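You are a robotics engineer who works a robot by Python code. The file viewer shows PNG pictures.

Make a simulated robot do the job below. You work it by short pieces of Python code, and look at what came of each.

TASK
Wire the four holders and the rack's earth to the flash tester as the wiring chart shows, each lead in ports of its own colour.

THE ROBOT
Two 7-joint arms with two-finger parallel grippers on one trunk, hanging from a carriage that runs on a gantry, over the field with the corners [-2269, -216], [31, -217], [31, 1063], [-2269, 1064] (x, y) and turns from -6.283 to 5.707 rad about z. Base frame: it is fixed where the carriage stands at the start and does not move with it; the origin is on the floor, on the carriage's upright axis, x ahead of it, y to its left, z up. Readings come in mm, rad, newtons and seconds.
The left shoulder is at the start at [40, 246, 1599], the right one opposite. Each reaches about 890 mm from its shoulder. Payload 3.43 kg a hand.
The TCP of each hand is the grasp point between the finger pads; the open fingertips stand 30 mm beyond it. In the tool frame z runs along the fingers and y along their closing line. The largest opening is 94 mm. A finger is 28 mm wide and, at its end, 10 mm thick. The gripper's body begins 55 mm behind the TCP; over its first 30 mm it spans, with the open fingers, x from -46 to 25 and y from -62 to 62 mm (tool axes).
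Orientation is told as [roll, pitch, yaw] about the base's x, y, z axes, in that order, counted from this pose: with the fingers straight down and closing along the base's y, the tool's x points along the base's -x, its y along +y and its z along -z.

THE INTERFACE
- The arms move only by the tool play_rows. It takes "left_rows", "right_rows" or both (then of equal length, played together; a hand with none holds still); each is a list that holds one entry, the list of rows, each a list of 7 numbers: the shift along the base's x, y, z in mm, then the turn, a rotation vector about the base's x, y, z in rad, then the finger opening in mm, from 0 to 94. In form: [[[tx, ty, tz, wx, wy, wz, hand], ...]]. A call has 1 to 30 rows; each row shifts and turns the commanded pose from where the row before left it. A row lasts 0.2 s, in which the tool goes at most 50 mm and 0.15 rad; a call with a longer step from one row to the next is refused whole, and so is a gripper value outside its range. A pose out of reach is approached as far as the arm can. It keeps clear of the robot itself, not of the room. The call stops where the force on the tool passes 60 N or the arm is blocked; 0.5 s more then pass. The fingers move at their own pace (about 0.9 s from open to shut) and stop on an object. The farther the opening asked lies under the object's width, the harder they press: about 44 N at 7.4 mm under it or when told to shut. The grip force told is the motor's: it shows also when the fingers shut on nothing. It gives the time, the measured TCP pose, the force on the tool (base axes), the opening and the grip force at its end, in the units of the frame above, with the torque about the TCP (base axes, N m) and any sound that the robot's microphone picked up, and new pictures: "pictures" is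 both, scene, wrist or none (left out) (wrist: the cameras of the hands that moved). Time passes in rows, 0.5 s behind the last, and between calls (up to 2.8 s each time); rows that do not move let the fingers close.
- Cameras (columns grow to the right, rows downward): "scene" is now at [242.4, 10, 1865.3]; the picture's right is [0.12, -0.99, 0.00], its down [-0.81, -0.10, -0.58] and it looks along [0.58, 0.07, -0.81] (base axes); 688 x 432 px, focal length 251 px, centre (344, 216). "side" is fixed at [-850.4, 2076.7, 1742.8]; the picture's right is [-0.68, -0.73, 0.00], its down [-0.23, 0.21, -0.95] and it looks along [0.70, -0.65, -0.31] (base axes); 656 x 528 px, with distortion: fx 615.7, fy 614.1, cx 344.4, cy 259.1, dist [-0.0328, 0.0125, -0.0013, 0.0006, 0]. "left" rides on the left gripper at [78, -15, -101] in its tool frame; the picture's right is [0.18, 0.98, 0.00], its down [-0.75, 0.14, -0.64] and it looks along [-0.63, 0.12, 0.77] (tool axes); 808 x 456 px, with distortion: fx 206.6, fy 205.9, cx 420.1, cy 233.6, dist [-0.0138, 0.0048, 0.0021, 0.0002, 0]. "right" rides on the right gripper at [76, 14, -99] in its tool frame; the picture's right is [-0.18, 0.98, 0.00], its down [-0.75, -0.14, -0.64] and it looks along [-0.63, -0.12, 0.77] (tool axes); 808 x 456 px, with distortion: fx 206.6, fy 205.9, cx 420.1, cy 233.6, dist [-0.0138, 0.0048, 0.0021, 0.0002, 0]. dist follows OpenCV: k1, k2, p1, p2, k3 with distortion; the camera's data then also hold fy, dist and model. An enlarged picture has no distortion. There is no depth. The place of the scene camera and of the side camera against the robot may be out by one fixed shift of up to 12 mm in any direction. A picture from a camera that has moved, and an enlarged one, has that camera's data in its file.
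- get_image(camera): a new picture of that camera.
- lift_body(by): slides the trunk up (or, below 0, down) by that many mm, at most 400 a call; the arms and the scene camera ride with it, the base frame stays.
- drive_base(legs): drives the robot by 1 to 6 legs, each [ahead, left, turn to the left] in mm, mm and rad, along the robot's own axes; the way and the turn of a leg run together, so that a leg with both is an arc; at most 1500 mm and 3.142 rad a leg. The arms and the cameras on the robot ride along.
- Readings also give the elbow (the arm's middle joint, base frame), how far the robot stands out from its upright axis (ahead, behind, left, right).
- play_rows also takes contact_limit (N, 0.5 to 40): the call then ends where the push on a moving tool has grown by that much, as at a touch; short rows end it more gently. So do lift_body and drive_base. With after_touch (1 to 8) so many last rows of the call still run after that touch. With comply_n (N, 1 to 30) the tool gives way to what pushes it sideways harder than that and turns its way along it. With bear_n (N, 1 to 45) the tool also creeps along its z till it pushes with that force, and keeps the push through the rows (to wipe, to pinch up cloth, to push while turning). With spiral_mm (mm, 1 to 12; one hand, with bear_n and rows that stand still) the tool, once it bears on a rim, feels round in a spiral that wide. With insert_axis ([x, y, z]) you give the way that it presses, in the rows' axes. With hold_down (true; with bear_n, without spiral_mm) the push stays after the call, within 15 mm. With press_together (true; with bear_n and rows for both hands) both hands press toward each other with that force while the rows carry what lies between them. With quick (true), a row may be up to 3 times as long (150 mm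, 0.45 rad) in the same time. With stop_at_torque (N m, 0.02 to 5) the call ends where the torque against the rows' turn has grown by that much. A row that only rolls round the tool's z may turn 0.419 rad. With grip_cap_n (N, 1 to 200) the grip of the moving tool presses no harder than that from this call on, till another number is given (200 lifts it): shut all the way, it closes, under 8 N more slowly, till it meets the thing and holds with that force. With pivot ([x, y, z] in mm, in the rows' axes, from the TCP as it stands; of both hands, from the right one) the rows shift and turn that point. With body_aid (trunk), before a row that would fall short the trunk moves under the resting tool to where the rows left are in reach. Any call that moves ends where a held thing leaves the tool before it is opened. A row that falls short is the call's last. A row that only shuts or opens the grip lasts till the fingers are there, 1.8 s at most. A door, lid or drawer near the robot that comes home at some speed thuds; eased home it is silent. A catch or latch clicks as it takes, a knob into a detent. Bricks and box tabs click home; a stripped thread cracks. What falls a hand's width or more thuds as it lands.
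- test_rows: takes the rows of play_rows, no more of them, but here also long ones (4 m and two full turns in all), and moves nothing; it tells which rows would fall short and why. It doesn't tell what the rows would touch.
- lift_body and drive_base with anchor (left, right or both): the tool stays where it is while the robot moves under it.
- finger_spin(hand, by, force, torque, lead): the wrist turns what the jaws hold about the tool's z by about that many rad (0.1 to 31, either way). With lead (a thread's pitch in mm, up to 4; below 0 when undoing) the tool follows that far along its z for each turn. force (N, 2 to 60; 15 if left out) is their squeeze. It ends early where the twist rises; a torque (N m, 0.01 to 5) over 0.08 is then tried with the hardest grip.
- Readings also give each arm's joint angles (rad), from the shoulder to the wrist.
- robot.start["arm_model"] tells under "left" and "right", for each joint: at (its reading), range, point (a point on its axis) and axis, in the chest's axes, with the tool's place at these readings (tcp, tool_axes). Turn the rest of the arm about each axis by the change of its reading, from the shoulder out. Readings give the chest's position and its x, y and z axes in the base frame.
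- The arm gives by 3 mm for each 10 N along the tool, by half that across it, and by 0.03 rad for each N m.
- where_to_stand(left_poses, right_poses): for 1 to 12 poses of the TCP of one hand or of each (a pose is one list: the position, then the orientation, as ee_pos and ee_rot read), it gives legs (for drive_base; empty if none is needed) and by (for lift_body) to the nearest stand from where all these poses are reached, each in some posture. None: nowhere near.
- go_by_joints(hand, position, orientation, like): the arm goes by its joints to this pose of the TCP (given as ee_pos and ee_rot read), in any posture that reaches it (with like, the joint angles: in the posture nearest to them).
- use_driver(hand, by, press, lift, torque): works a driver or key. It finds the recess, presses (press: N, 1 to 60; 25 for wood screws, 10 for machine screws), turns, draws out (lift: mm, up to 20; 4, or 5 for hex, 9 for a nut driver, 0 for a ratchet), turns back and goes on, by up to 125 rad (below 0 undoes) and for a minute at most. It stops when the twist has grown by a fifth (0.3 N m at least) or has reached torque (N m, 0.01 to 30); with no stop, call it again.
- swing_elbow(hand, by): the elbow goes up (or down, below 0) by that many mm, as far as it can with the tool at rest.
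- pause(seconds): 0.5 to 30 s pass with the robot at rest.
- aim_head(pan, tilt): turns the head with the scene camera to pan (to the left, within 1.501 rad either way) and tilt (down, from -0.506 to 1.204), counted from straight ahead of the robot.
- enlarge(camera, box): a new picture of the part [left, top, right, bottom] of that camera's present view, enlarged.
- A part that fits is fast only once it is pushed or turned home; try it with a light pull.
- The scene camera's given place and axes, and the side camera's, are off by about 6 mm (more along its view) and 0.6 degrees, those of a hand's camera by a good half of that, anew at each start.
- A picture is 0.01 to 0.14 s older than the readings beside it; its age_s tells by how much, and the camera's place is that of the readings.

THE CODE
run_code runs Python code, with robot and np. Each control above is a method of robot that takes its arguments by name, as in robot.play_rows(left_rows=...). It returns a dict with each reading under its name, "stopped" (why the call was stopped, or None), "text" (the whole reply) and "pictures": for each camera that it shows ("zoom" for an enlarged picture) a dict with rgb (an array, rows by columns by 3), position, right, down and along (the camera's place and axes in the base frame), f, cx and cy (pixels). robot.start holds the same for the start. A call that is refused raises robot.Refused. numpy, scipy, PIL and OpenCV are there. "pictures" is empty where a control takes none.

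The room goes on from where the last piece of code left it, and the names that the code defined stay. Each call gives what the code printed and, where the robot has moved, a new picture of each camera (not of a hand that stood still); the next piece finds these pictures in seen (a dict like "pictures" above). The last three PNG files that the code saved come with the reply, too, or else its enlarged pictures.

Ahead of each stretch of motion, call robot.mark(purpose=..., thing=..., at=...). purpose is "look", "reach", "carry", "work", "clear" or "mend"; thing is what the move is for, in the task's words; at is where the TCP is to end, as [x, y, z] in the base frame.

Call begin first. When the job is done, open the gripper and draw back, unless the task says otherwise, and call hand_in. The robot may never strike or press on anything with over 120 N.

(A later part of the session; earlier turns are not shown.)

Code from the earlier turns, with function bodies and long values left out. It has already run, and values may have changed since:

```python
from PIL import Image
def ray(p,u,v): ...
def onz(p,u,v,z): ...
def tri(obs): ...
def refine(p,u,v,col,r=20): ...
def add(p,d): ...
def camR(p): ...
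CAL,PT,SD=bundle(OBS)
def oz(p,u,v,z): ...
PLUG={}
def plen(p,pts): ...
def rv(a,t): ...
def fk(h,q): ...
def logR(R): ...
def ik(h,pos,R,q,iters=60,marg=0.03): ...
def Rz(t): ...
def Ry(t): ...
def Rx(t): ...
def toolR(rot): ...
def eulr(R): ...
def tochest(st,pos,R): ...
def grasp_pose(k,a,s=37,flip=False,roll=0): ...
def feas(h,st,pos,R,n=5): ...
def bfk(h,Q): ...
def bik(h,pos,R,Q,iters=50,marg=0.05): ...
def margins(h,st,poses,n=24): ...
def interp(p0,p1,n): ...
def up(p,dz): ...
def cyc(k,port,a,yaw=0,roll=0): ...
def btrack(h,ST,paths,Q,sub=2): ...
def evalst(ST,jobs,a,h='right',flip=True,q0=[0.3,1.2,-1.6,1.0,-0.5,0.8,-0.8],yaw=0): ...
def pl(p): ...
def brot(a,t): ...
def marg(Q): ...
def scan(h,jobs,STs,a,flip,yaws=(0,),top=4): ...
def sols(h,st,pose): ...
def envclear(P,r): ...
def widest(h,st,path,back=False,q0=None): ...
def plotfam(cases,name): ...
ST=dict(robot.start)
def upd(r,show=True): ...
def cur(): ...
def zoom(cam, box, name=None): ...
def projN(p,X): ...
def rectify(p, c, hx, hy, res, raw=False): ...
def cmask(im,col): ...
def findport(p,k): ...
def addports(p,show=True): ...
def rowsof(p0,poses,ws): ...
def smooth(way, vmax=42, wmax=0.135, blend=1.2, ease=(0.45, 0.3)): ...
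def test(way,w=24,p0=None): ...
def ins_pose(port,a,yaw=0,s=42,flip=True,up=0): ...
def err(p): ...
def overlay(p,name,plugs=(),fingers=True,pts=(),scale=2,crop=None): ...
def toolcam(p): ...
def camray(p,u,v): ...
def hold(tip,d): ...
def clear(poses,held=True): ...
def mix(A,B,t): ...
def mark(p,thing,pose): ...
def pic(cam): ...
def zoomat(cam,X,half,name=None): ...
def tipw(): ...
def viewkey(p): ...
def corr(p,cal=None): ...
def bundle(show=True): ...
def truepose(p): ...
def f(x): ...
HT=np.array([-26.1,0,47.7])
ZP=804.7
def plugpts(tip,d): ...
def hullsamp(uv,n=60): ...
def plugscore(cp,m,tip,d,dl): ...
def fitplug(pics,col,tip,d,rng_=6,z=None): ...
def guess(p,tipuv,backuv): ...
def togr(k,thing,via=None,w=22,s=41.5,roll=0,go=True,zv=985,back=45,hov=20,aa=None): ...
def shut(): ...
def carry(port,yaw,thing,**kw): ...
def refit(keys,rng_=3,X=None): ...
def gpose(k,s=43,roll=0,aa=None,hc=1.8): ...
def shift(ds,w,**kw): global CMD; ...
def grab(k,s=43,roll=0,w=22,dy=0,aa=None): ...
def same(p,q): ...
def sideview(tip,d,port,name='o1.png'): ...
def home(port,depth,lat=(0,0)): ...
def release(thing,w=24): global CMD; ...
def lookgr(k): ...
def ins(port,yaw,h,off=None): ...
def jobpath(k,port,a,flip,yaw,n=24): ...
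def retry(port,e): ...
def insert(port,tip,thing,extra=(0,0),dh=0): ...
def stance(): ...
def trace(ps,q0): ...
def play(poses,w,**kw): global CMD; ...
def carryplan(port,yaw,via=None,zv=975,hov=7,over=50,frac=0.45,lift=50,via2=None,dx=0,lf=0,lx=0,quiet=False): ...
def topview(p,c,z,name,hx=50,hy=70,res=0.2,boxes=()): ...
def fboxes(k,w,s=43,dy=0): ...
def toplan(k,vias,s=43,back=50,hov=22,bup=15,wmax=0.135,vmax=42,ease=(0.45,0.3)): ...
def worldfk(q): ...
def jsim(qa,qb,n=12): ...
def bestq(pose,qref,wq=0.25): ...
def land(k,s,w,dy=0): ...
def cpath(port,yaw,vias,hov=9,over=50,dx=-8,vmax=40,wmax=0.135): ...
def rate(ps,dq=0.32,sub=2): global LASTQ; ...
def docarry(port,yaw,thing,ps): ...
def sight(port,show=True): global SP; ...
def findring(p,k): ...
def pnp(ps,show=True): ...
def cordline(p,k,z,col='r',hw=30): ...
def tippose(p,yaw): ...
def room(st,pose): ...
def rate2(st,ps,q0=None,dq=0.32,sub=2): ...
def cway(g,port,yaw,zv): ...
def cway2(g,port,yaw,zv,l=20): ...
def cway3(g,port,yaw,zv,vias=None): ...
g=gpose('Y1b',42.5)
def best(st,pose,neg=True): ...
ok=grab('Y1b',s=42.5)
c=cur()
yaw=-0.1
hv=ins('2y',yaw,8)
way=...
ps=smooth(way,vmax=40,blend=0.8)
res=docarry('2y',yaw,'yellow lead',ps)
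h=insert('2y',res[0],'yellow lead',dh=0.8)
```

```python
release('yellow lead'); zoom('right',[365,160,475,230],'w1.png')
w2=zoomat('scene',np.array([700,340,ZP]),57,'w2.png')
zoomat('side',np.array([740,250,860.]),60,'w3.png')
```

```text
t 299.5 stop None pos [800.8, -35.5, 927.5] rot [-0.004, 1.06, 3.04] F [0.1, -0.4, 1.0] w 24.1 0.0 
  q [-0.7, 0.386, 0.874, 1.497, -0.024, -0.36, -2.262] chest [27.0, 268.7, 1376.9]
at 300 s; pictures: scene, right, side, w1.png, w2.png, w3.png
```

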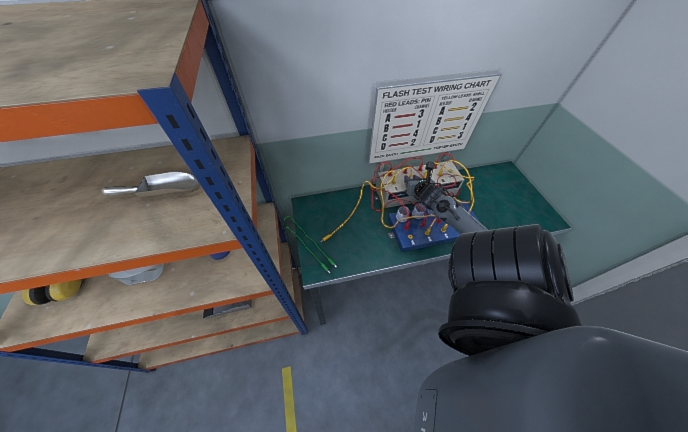

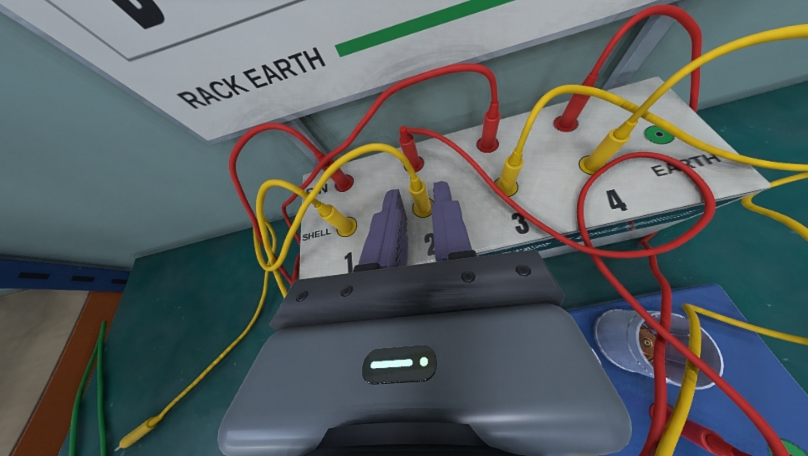

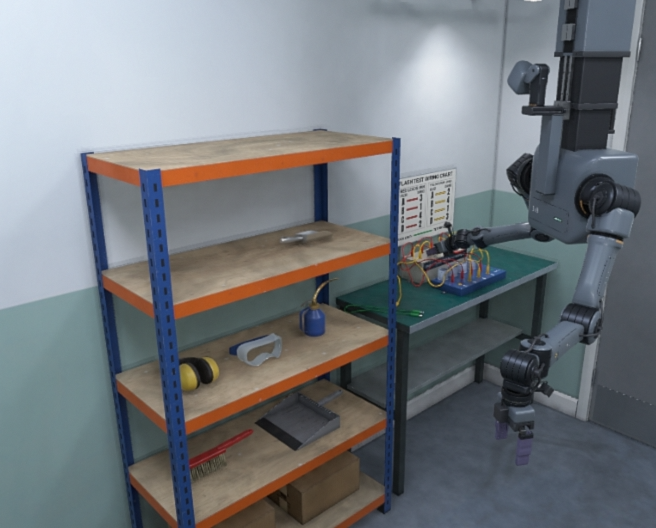

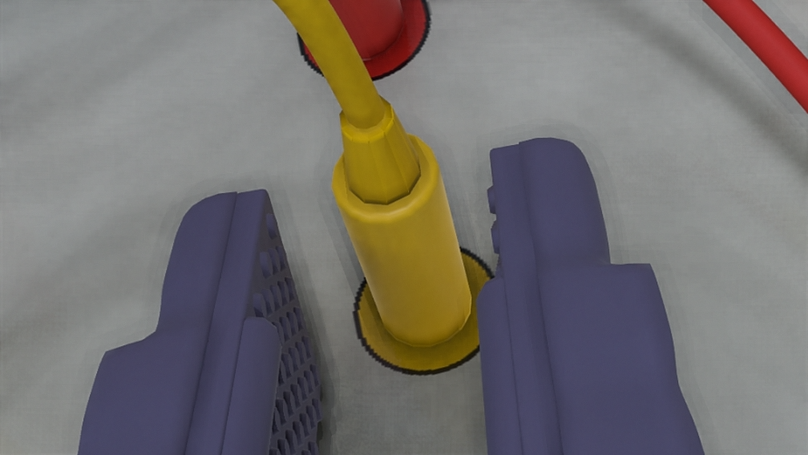

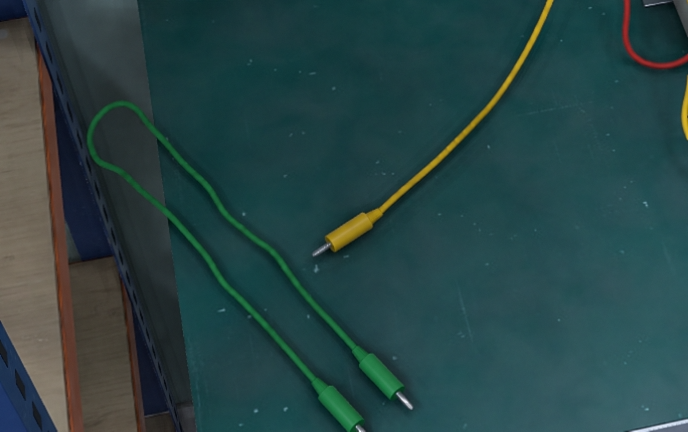

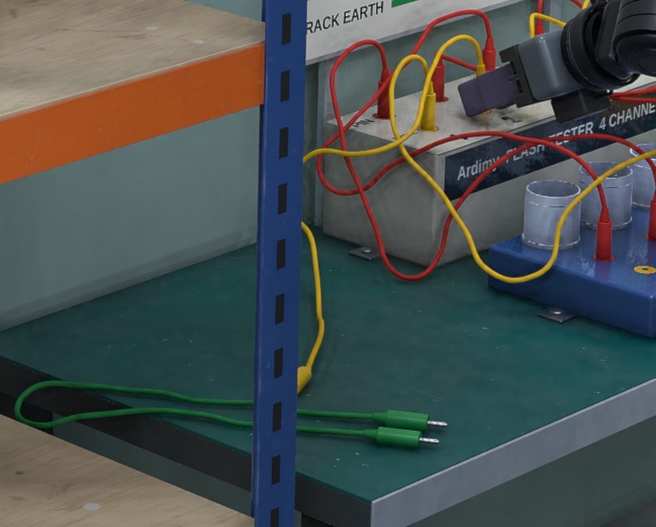

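```python
PLUG['Y1a']=fitplug([w2],'y',*guess(w2,(313,255),(381,211)),3)
overlay(w2,'o3.png',[PLUG['Y1a']],fingers=False,scale=1)
st=stance(); c=cur(); g=gpose('Y1a',42.5); print(g[0],clear([g],False))
def fam(st,pose):
    Q,E,P5=sols('right',st,pose)
    if not len(Q): return None
    m=marg(Q); out=[]
    for nm,k in (('dn-',(Q[:,5]<-0.9)&(Q[:,6]<0)),('dn+',(Q[:,5]<-0.9)&(Q[:,6]>0)),('up',Q[:,5]>-0.9)):
        if k.any(): out.append((nm,Q[k][m[k].argmax()].round(2).tolist(),E[k][m[k].argmax()].round().tolist(),round(float(m[k].max()),2)))
    return out
for dz in (0,35,70):
    s2=(st[0],st[1],st[2]+dz,st[3]); print(dz,fam(s2,g)); print('  hover',fam(s2,up(g,22)))
```

```text
plug [675.05 365.19 804.7 ] deg -65.1 score 0.64
[694.15 324.02 833.48] {'bench': (3, 0)}
0 [('dn-', [0.48, 0.21, 1.51, 0.97, -1.16, -1.7, -1.2], [424.0, 254.0, 1090.0], 0.31), ('dn+', [0.58, 0.25, 1.1, 0.87, 1.35, -1.64, 2.92], [450.0, 282.0, 1116.0], 0.08), ('up', [0.69, 1.27, -1.5, 1.18, -0.47, 0.5, 0.6], [572.0, 88.0, 1277.0], 1.0)]
  hover [('dn-', [0.46, 0.05, 1.27, 1.29, 0.02, -1.78, -2.17], [380.0, 288.0, 1080.0], 0.22), ('dn+', [0.49, 0.25, 0.91, 0.96, 1.4, -1.84, 3.0], [438.0, 264.0, 1101.0], 0.0), ('up', [0.7, 1.32, -1.47, 1.25, -0.51, 0.48, 0.6], [572.0, 77.0, 1291.0], 0.95)]
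35 [('dn-', [0.4, 0.24, 1.39, 0.88, -0.95, -1.53, -1.34], [421.0, 233.0, 1118.0], 0.47), ('dn+', [0.75, 0.32, 1.51, 0.67, 1.29, -1.21, 2.77], [485.0, 290.0, 1184.0], 0.18), ('up', [0.67, 1.17, -1.55, 1.04, -0.41, 0.54, 0.6], [567.0, 108.0, 1286.0], 1.01)]
  hover [('dn-', [0.45, 0.21, 1.46, 0.95, -1.06, -1.64, -1.28], [420.0, 247.0, 1121.0], 0.37), ('dn+', [0.65, 0.26, 1.25, 0.79, 1.34, -1.48, 2.85], [463.0, 289.0, 1164.0], 0.12), ('up', [0.68, 1.23, -1.52, 1.13, -0.44, 0.51, 0.6], [571.0, 95.0, 1303.0], 1.02)]
70 [('dn-', [0.36, 0.31, 1.28, 0.71, -0.83, -1.37, -1.42], [432.0, 211.0, 1156.0], 0.64), ('dn+', [0.77, 0.43, 1.78, 0.44, 1.13, -0.93, 2.81], [507.0, 260.0, 1230.0], 0.19), ('up', [0.69, 1.06, -1.69, 0.89, -0.27, 0.61, 0.67], [561.0, 134.0, 1296.0], 0.85)]
  hover [('dn-', [0.38, 0.26, 1.34, 0.82, -0.92, -1.47, -1.36], [424.0, 223.0, 1153.0], 0.54), ('dn+', [0.77, 0.35, 1.62, 0.59, 1.23, -1.1, 2.77], [494.0, 283.0, 1225.0], 0.23), ('up', [0.66, 1.13, -1.56, 0.98, -0.38, 0.56, 0.6], [565.0, 116.0, 1311.0], 0.95)]
at 300 s; pictures: o3.png
```

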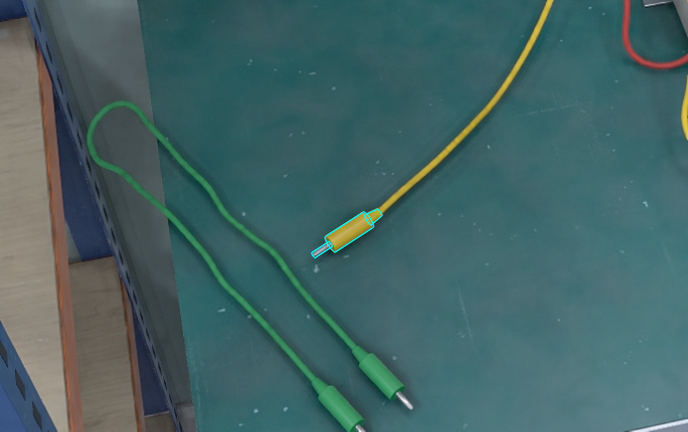

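```python
b=(c[0]-55*c[1][:,2]+[0,0,10],c[1]); s2=(st[0],st[1],st[2]+68,st[3]); b2=up(b,68)
p1=smooth([c,b]); m1,_=rate(p1); q1=LASTQ.copy()
way=[b2,(np.array([690,170,1030.]),mix(c[1],g[1],0.4)),(np.array([685,320,920.]),mix(c[1],g[1],0.85)),up(g,22)]
p2=smooth(way); m2,ms,qg=rate2(s2,[b2]+p2+[g],q1); print(m1,m2,len(p2),ms[::2],qg,clear(p2,False))
def cwayA(g,yaw):
    hv=ins('Ay',yaw,8)
    return smooth([g,(g[0]+[0,0,25],mix(g[1],hv[1],0.04)),(g[0]+[-20,-15,90],mix(g[1],hv[1],0.35)),(np.array([590,170,960.]),mix(g[1],hv[1],0.8)),(hv[0]+[-10,10,55],hv[1]),hv],vmax=40,blend=0.8)
for yaw in (-0.4,-0.2,0):
    for q_ in (qg,[0.36,0.31,1.28,0.71,-0.83,-1.37,-1.42]):
        p3=cwayA(g,yaw); m,ms,q=rate2(s2,[g]+p3+[ins('Ay',yaw,-14)],q_); print(yaw,len(p3),m,ms[::3],q)
if m2>0.12 and test(p1)=='every row is in reach':
    mark('reach','yellow lead',g); play(p1,24); upd(robot.lift_body(by=68)); CMD=None
    way[0]=cur(); p2=smooth(way); t=test(p2+[g]); print(t)
    if t=='every row is in reach':
        play(p2,22); print(err(p2[-1]),ST['right_elbow']); lookgr('Y1a')
```

```text
0.53 0.34 16 [0.51, 0.51, 0.53, 0.56, 0.53, 0.54, 0.46, 0.41, 0.39, 0.56, 0.77, 0.87, 0.86, 0.96, 0.98, 0.99, 0.91] [ 0.52  0.17  1.32  0.87  0.44 -1.49 -2.62] {'bench': (25, 15)}
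-0.4 17 0.44 [0.48, 0.46, 0.49, 0.49, 0.7, 0.62, 0.57, 0.48, 0.5, 0.45, 0.45, 0.5] [ 0.08  1.13 -1.79  1.57  0.98 -1.45 -0.9 ]
-0.4 17 0.44 [0.58, 0.5, 0.8, 0.77, 0.7, 0.62, 0.57, 0.48, 0.5, 0.45, 0.45, 0.5] [ 0.08  1.13 -1.79  1.57  0.98 -1.45 -0.9 ]
-0.2 17 0.28 [0.48, 0.46, 0.48, 0.48, 0.73, 0.65, 0.53, 0.46, 0.37, 0.28, 0.29, 0.34] [-0.76 -0.04  0.47  1.62  0.52 -0.16 -2.48]
-0.2 17 0.28 [0.59, 0.51, 0.91, 0.82, 0.73, 0.65, 0.53, 0.46, 0.37, 0.28, 0.29, 0.34] [-0.76 -0.04  0.47  1.62  0.52 -0.16 -2.48]
0 18 0.25 [0.48, 0.46, 0.48, 0.46, 0.81, 0.67, 0.54, 0.45, 0.46, 0.25, 0.25, 0.29, 0.31] [-0.74 -0.15  0.7   1.61  0.14  0.01 -2.62]
0 18 0.25 [0.59, 0.5, 0.88, 0.87, 0.81, 0.67, 0.54, 0.45, 0.46, 0.25, 0.25, 0.29, 0.31] [-0.74 -0.15  0.7   1.61  0.14  0.01 -2.62]
t 300.7 stop None pos [752.9, -31.7, 965.9] rot [-0.004, 1.06, 3.038] F [-0.7, 0.2, 1.0] w 24.1 0.1 
  q [-0.819, 0.262, 0.934, 1.752, -0.052, -0.449, -2.241] chest [26.9, 268.8, 1376.7]
t 302.1 stop None pos [753.5, -30.9, 1033.8] rot [-0.006, 1.061, 3.036] F [0.1, 0.0, -0.1] w 24.1 0.0 
  q [-0.812, 0.258, 0.935, 1.749, -0.054, -0.445, -2.248] chest [26.7, 267.9, 1445.6]
every row is in reach
t 305.8 stop None pos [693.3, 323.2, 854.5] rot [0.004, -0.527, 2.004] F [-0.3, -0.7, 0.2] w 22.2 0.1 
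  q [0.419, 0.18, 1.386, 0.934, -0.623, -1.55, -1.658] chest [26.7, 268.0, 1445.2]
(array([-0.85, -0.82, -0.98]), array([1.63, 4.57, 0.82])) [409.1, 246.8, 1147.7]
hand plug [677.   363.73 804.7 ] deg -65.1 score 0.72
scene plug [674.07 365.5  804.7 ] deg -63.2 score 0.33
at 306 s; pictures: scene, right, left, side, o1.png
```

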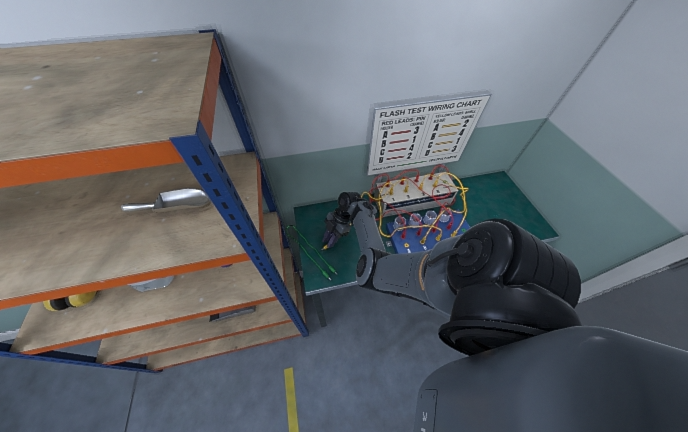

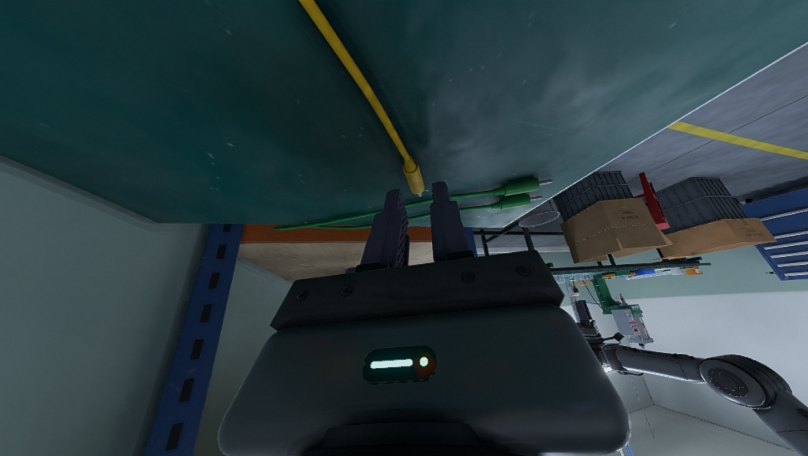

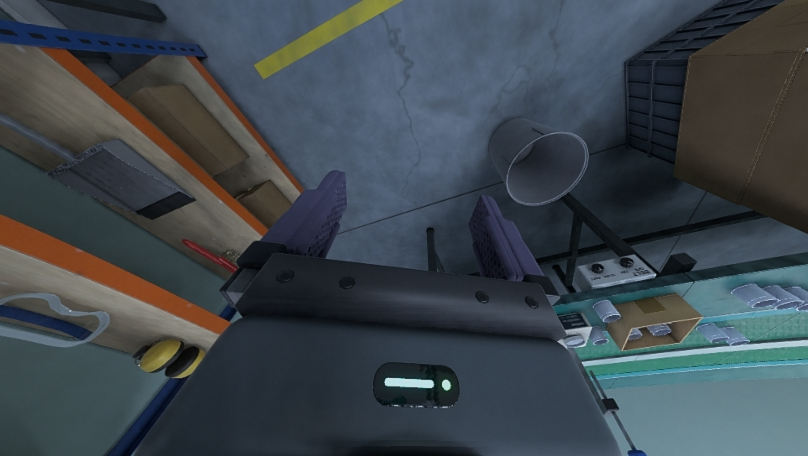

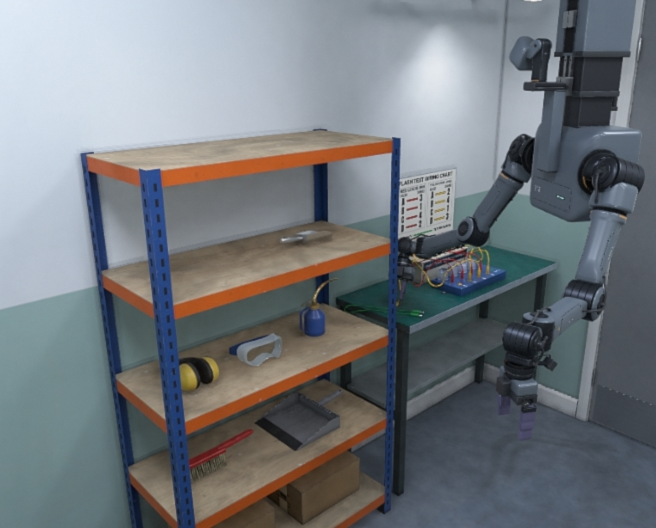

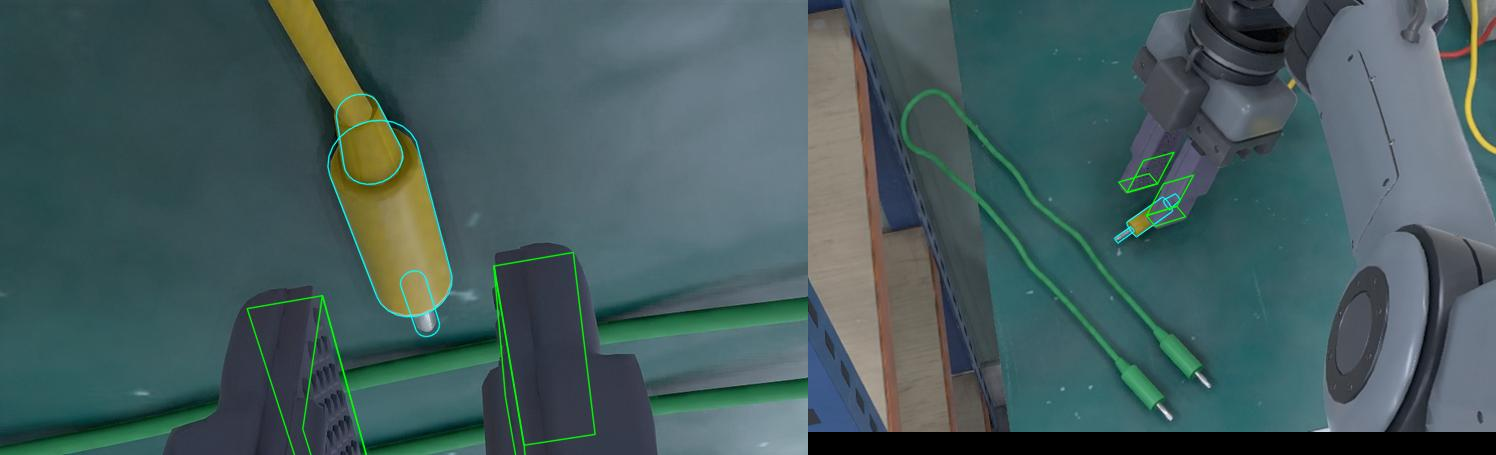

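```python
ok=grab('Y1a',s=42.5); print(ok,PLUG['Y1a'])
c=cur()
for yaw in (-0.4,-0.25):
    ps=cwayA(c,yaw); print(yaw,len(ps),rate(ps+[ins('Ay',yaw,-14)])[0],clear(ps[1:-2]),test(ps+[ins('Ay',yaw,-18)],0))
print([(p[0]+p[1]@HT).round() for p in ps])
```

```text
plug [677.   363.72 804.7 ] deg -65.1 score 0.72
t 308.3 stop stopped in row 10 (right hand): the force on the tool changed by as much as was asked; the commanded pose now lies on the row's line, as far along as the tool got pos [694.9, 324.3, 832.5] rot [0.002, -0.527, 2.004] F [-1.1, -0.5, -0.4] w 22.2 0.0 
  q [0.4, 0.232, 1.342, 0.81, -0.583, -1.456, -1.681] chest [26.7, 267.9, 1445.2]
err (array([-0.29,  0.66, -0.98]), array([ 2.36,  3.  , -0.26]))
t 308.9 stop None pos [695.0, 324.4, 832.6] rot [0.002, -0.527, 2.004] F [0.6, 0.5, 0.2] w 10.7 43.8 
  q [0.4, 0.232, 1.342, 0.81, -0.583, -1.456, -1.681] chest [26.8, 267.9, 1445.2]
True (array([676.09, 364.8 , 804.7 ]), array([ 0.42, -0.91,  0.  ]))
-0.4 17 0.44 {'bench': (37, 0), 'rack': (43, 13)} every row is in reach
-0.25 17 0.3 {'bench': (37, 0), 'rack': (44, 13)} every row is in reach
[array([675., 365., 819.]), array([673., 359., 835.]), array([670., 352., 846.]), array([667., 344., 858.]), array([664., 335., 870.]), array([657., 316., 877.]), array([647., 289., 881.]), array([637., 262., 886.]), array([627., 235., 892.]), array([618., 208., 898.]), array([609., 180., 904.]), array([603., 142., 905.]), array([601., 101., 902.]), array([598.,  61., 898.]), array([600.,  35., 876.]), array([604.,  30., 853.]), array([606.,  28., 842.])]
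at 309 s; pictures: scene, right, side, w1.png
```

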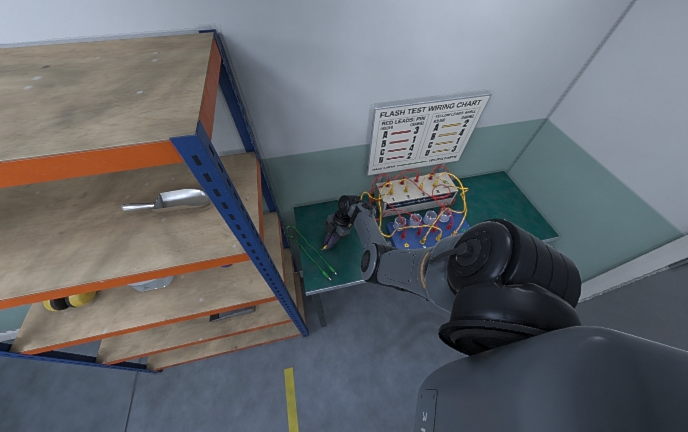

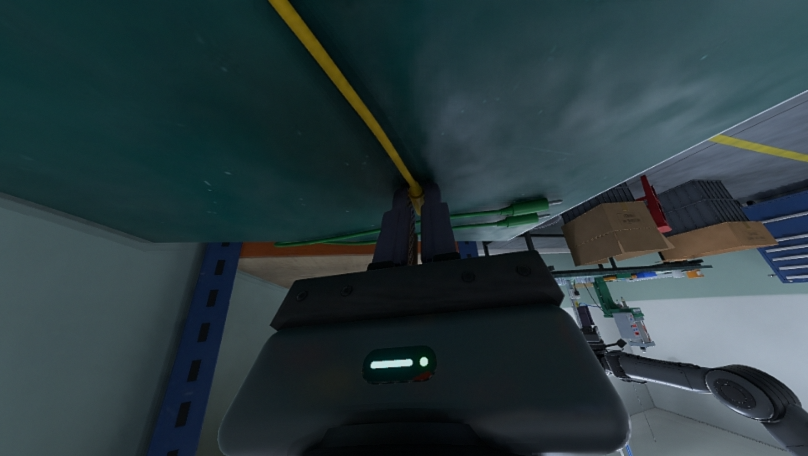

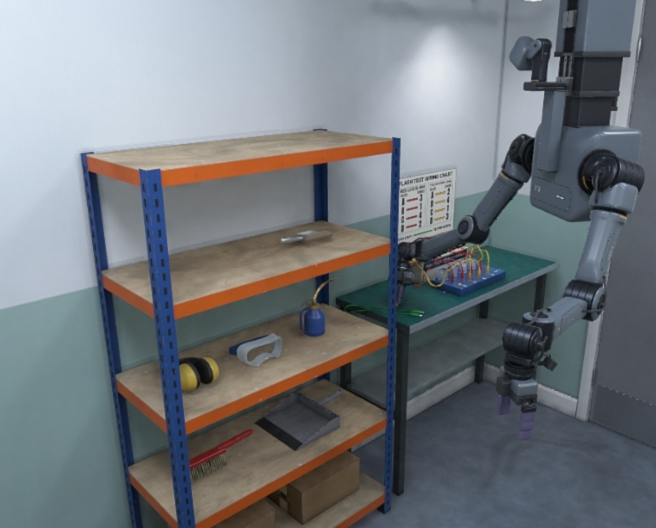

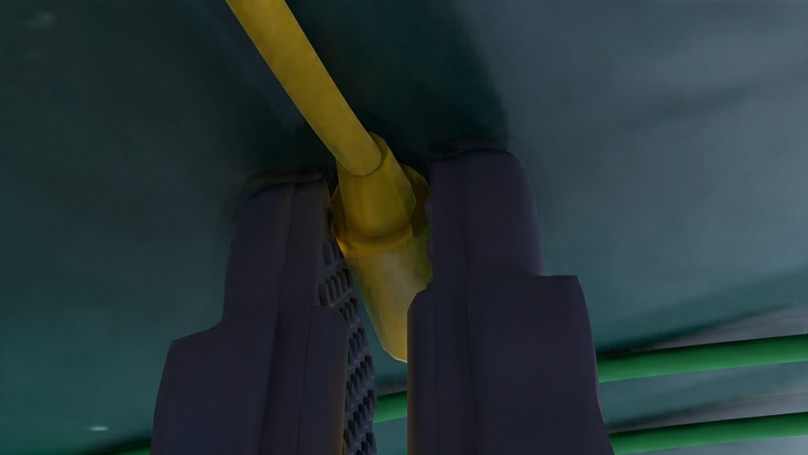

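```python
yaw=-0.35; ps=cwayA(c,yaw); res=docarry('Ay',yaw,'yellow lead',ps)
```

```text
17 room 0.43 {'bench': (37, 0), 'rack': (43, 13)} every row is in reach
t 314.1 stop None pos [579.9, 35.0, 887.9] rot [-0.002, 1.061, 2.791] F [-0.4, -0.7, -0.4] w 10.7 44.0 
  q [0.576, 1.192, -2.168, 1.712, -0.4, -1.515, 0.398] chest [25.7, 268.3, 1449.1]
(array([ 0.52, -2.71, -0.28]), array([ 0.33, -1.95,  1.15])) [556.0, 77.0, 1315.3]
pnp ['By', 'Cy', 'Dy', 'Br', 'Cr', 'Dr', '1y', '2y'] [ 0.71  2.14  0.6  -1.97 -0.19 -1.85] rms 0.16617656113055884
tip-port [-0.82 -1.31  7.82] axis [-0. -0.  1.] true-read [-2.42  1.68  0.06]
at 314 s; pictures: scene, right, side, o1.png
```

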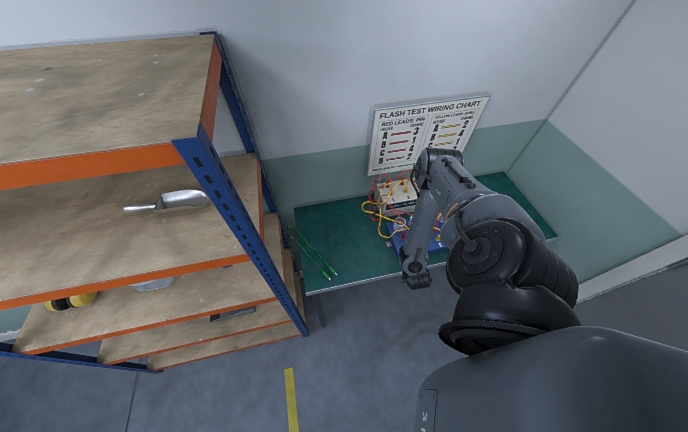

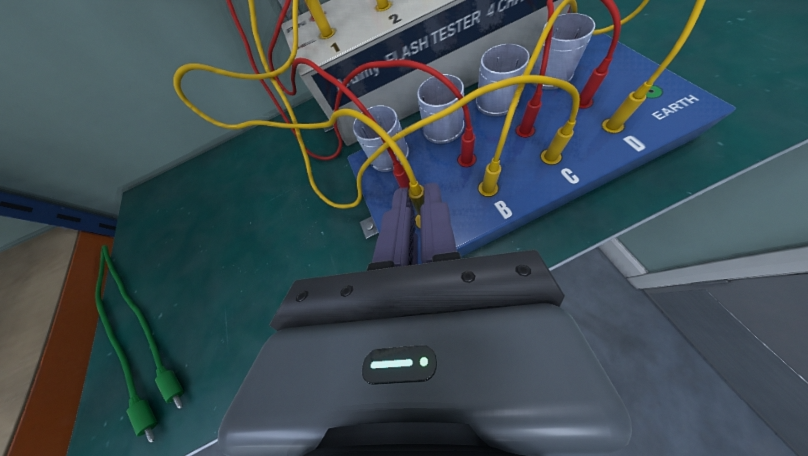

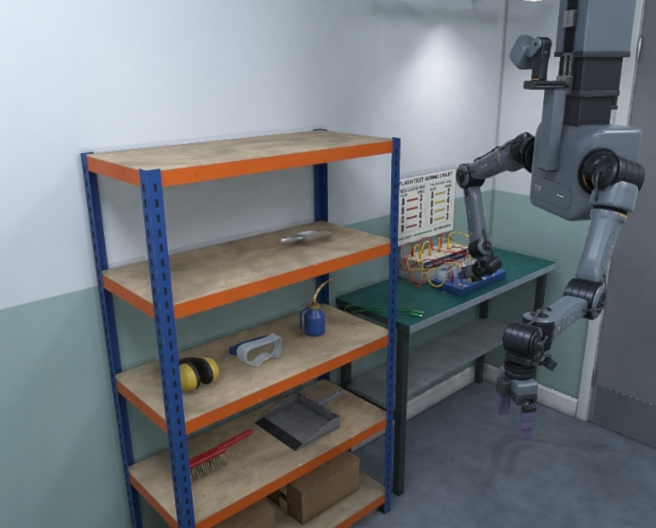

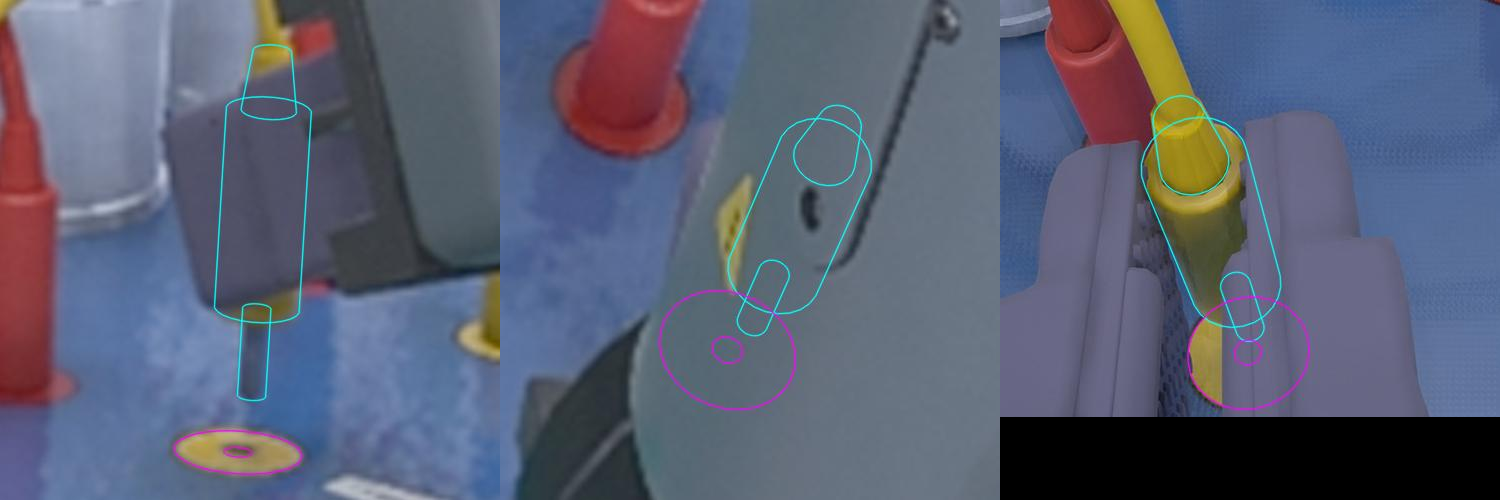

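```python
h=insert('Ay',res[0],'yellow lead',dh=-0.3); print(h)
```

```text
t 314.7 stop None pos [580.3, 38.3, 883.2] rot [-0.003, 1.059, 2.791] F [0.1, -1.0, -0.6] w 10.7 43.7 
  q [0.562, 1.178, -2.155, 1.695, -0.396, -1.508, 0.394] chest [25.7, 268.3, 1449.1]
tip-port [-0.45 -0.19  2.49] axis [-0.  0.  1.] true-read [-2.42 -0.48 -0.57]
t 316.6 stop stopped in row 7 (right hand): the force on the tool changed by as much as was asked; the commanded pose now lies on the row's line, as far along as the tool got pos [580.5, 39.0, 880.5] rot [-0.001, 1.064, 2.791] F [-1.3, -0.1, 0.6] w 10.7 44.0 
  q [0.546, 1.169, -2.138, 1.677, -0.393, -1.506, 0.391] chest [25.5, 268.3, 1449.0]
depth 0.5
STOPPED SHALLOW
pnp ['By', 'Cy', 'Dy', 'Br', 'Cr', 'Dr', '1y'] [ 1.57  2.23 -0.24 -1.09 -0.93 -1.33] rms 0.2761267194510599
tip-port [ 0.09  0.32 -1.4 ] axis [-0.  0.  1.] true-read [-2.17 -0.55 -1.83]
False
at 317 s; pictures: scene, right, side, o1.png
```

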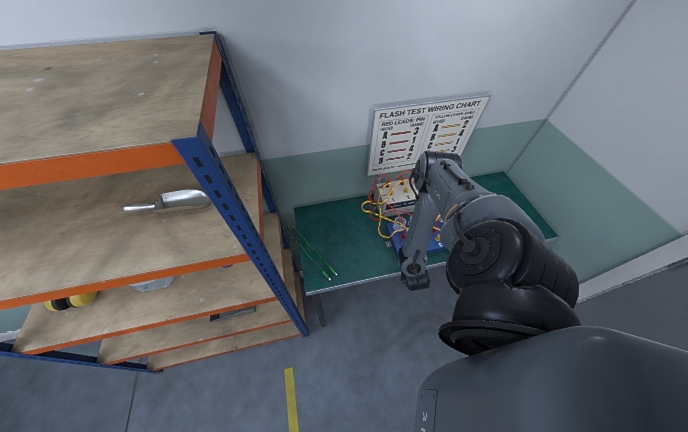

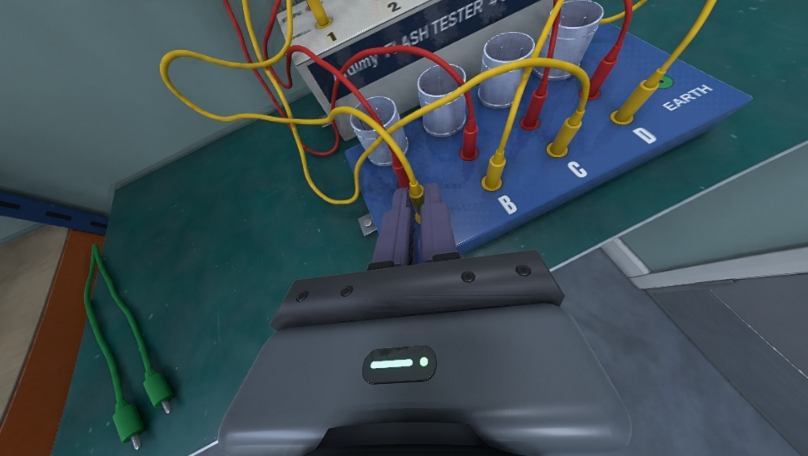

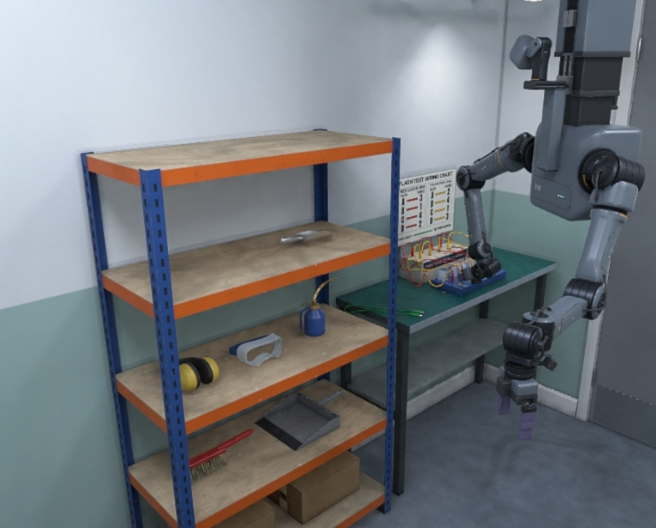

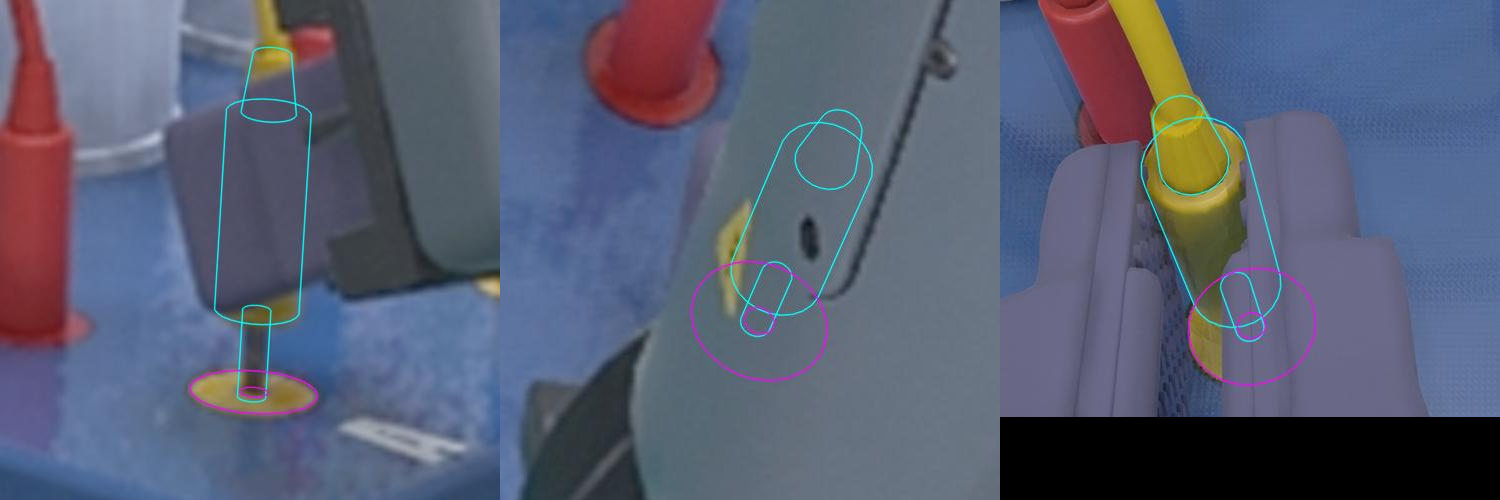

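```python
print({k:v for k,v in ST.items() if k.startswith('right') and 'joint' not in k})
p=zoomat('side',PT['Ay']+[0,0,5],8); im=Image.fromarray(p['rgb']); im.save('w3.png')
zoom('right',[395,185,445,235],'w1.png')
```

```text
{'right_ee_pos': [580.5, 39.0, 880.5], 'right_ee_rot': [-0.001, 1.064, 2.791], 'right_contact_force': [-1.3, -0.1, 0.6], 'right_wrist_torque': [0.0, 0.08, -0.02], 'right_gripper_width': 10.7, 'right_gripper_force': 44.0, 'right_elbow': [551.2, 78.4, 1308.9], 'right_mean force': [-0.05, -0.01, 0.22], 'right hand out of reach, approached as far as the arm can': 'row 12 (row 12: joint 1, 5 at its end (1 is at the shoulder); short by 9.0 mm and 0.052 rad)'}
at 317 s; pictures: w3.png, w1.png
```

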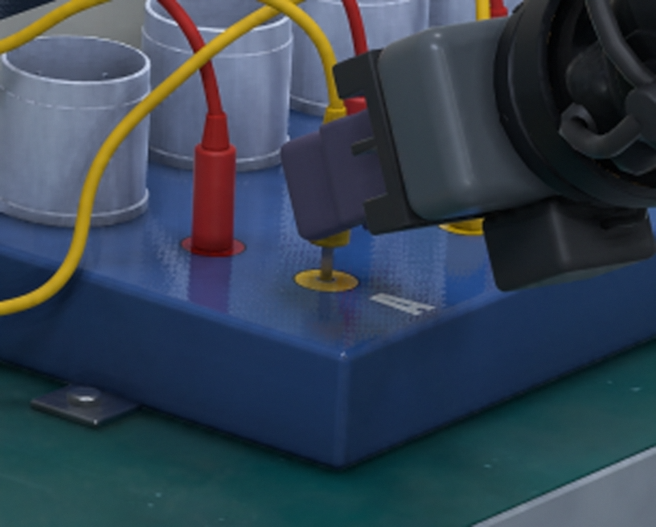

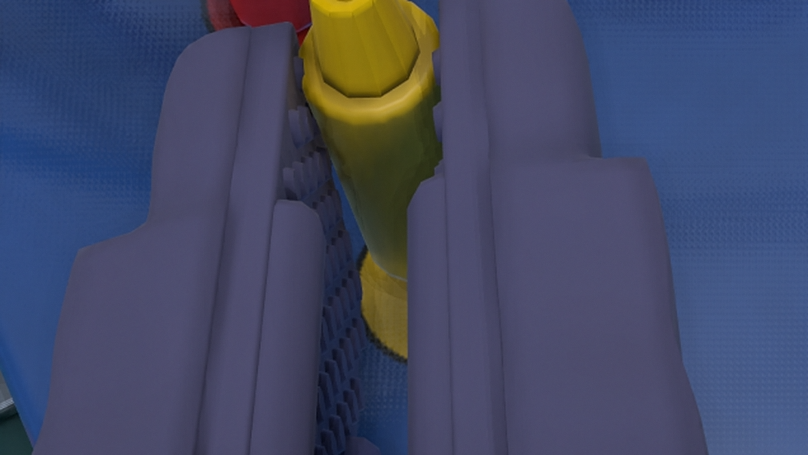

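```python
mark('work','yellow lead',(cur()[0]+[0,0,-13],0)); z0=cur()[0].copy()
r=shift([(0,0,-1.2),(0,0,-1.2),(0,0,0),(0,0,0),(0,0,0)],0); print(cur()[0]-z0,ST['right_mean force'],ST['right_wrist_torque'])
```

```text
t 317.7 stop None pos [580.7, 37.8, 877.3] rot [-0.002, 1.064, 2.791] F [-2.4, 0.7, 3.4] w 10.7 44.5 
  q [0.539, 1.164, -2.133, 1.669, -0.391, -1.504, 0.389] chest [25.5, 268.3, 1449.1]
[ 0.2 -1.2 -3.2] [-2.67, 0.65, 2.88] [-0.04, 0.07, -0.01]
at 318 s; pictures: scene, side
```

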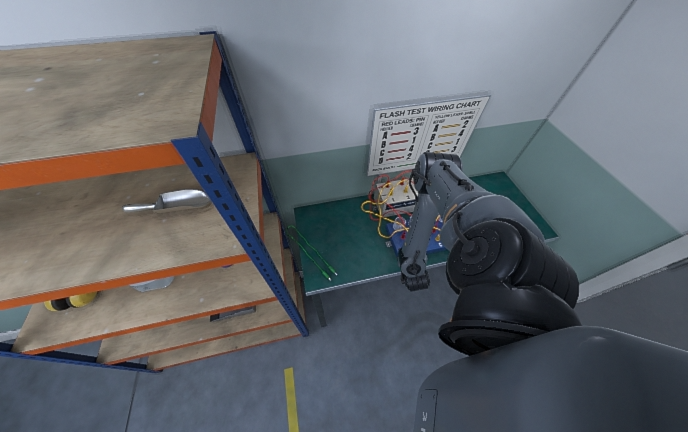

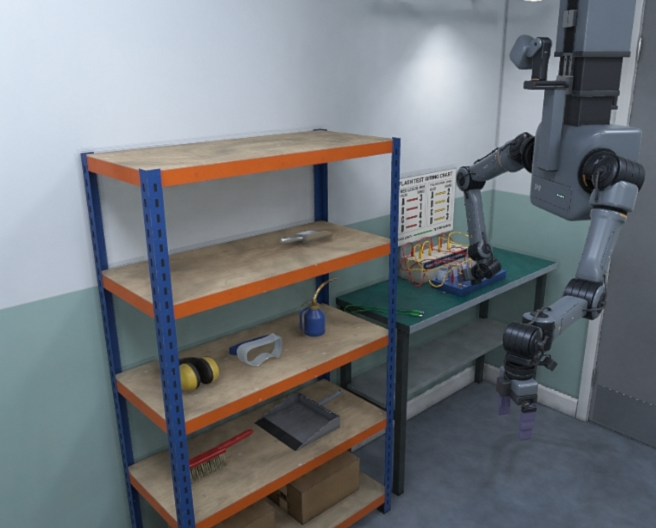

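```python
h=home('Ay',4.0,(-0.6,0.1)); print(h)
```

```text
t 319.6 stop None pos [580.2, 37.0, 866.9] rot [-0.004, 1.087, 2.79] F [-5.6, 2.4, 24.9] w 10.7 43.6 
  q [0.48, 1.126, -2.08, 1.614, -0.386, -1.515, 0.386] chest [26.1, 268.1, 1449.4]
heard snap
pnp ['By', 'Cy', 'Dy', 'Br', 'Cr', 'Ar', '1y'] [ 1.1   2.07 -0.1  -1.2  -0.38 -1.49] rms 0.21817710197705514
tip-port [  0.53   0.07 -13.54] axis [-0.02  0.01  1.  ] true-read [-2.44  1.37 -1.02]
snap
at 320 s; pictures: scene, right, side, o1.png
```

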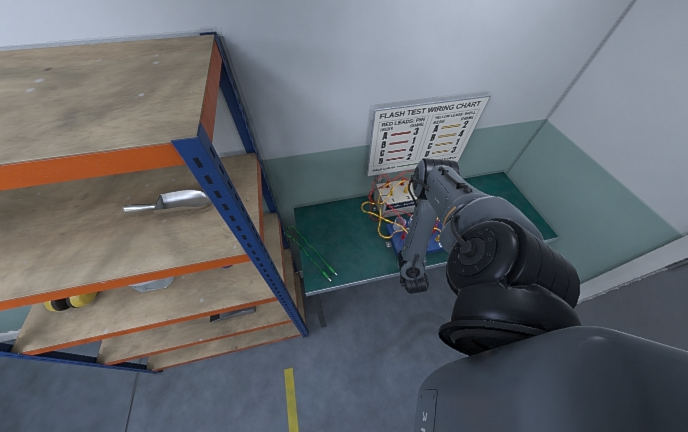

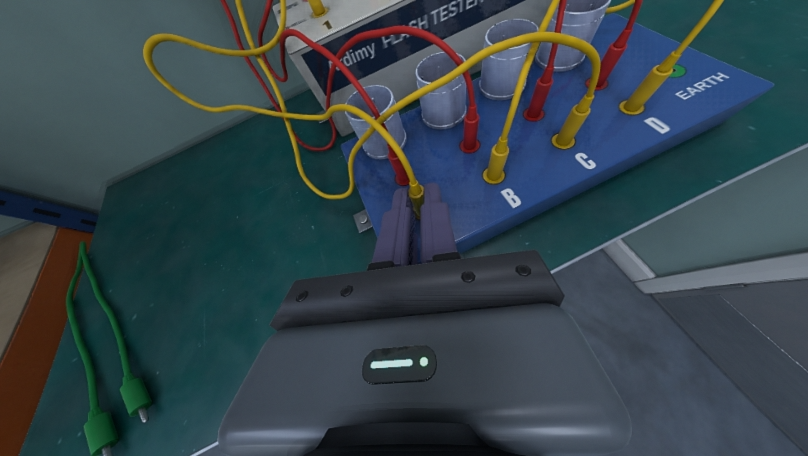

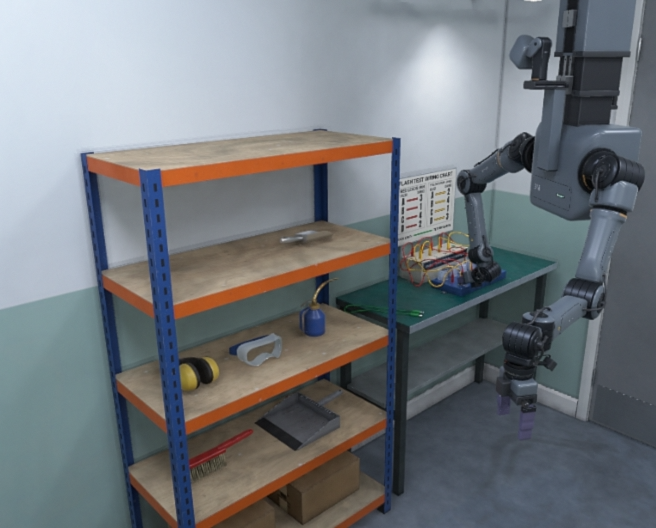

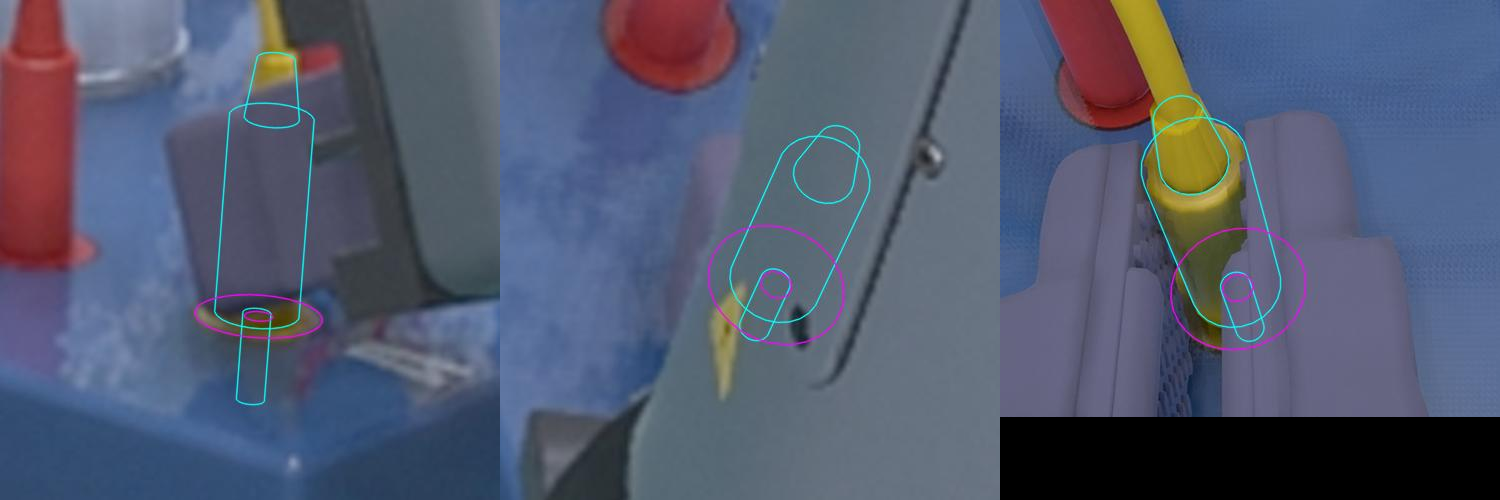

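```python
release('yellow lead'); zoom('right',[365,160,475,230],'w1.png')
w2=refit(['G1','G2'],3,X=np.array([640,390,ZP]))
```

```text
t 320.5 stop None pos [578.1, 37.3, 869.7] rot [0.003, 1.061, 2.797] F [0.0, -0.6, 0.5] w 24.6 0.1 
  q [0.522, 1.143, -2.124, 1.644, -0.386, -1.496, 0.387] chest [25.7, 268.3, 1449.1]
G1 plug [541.86 352.69 804.7 ] deg 29.2 score 0.65
G2 plug [557.48 324.58 804.7 ] deg 29.6 score 0.66
at 321 s; pictures: scene, right, side, w1.png, o3.png
```

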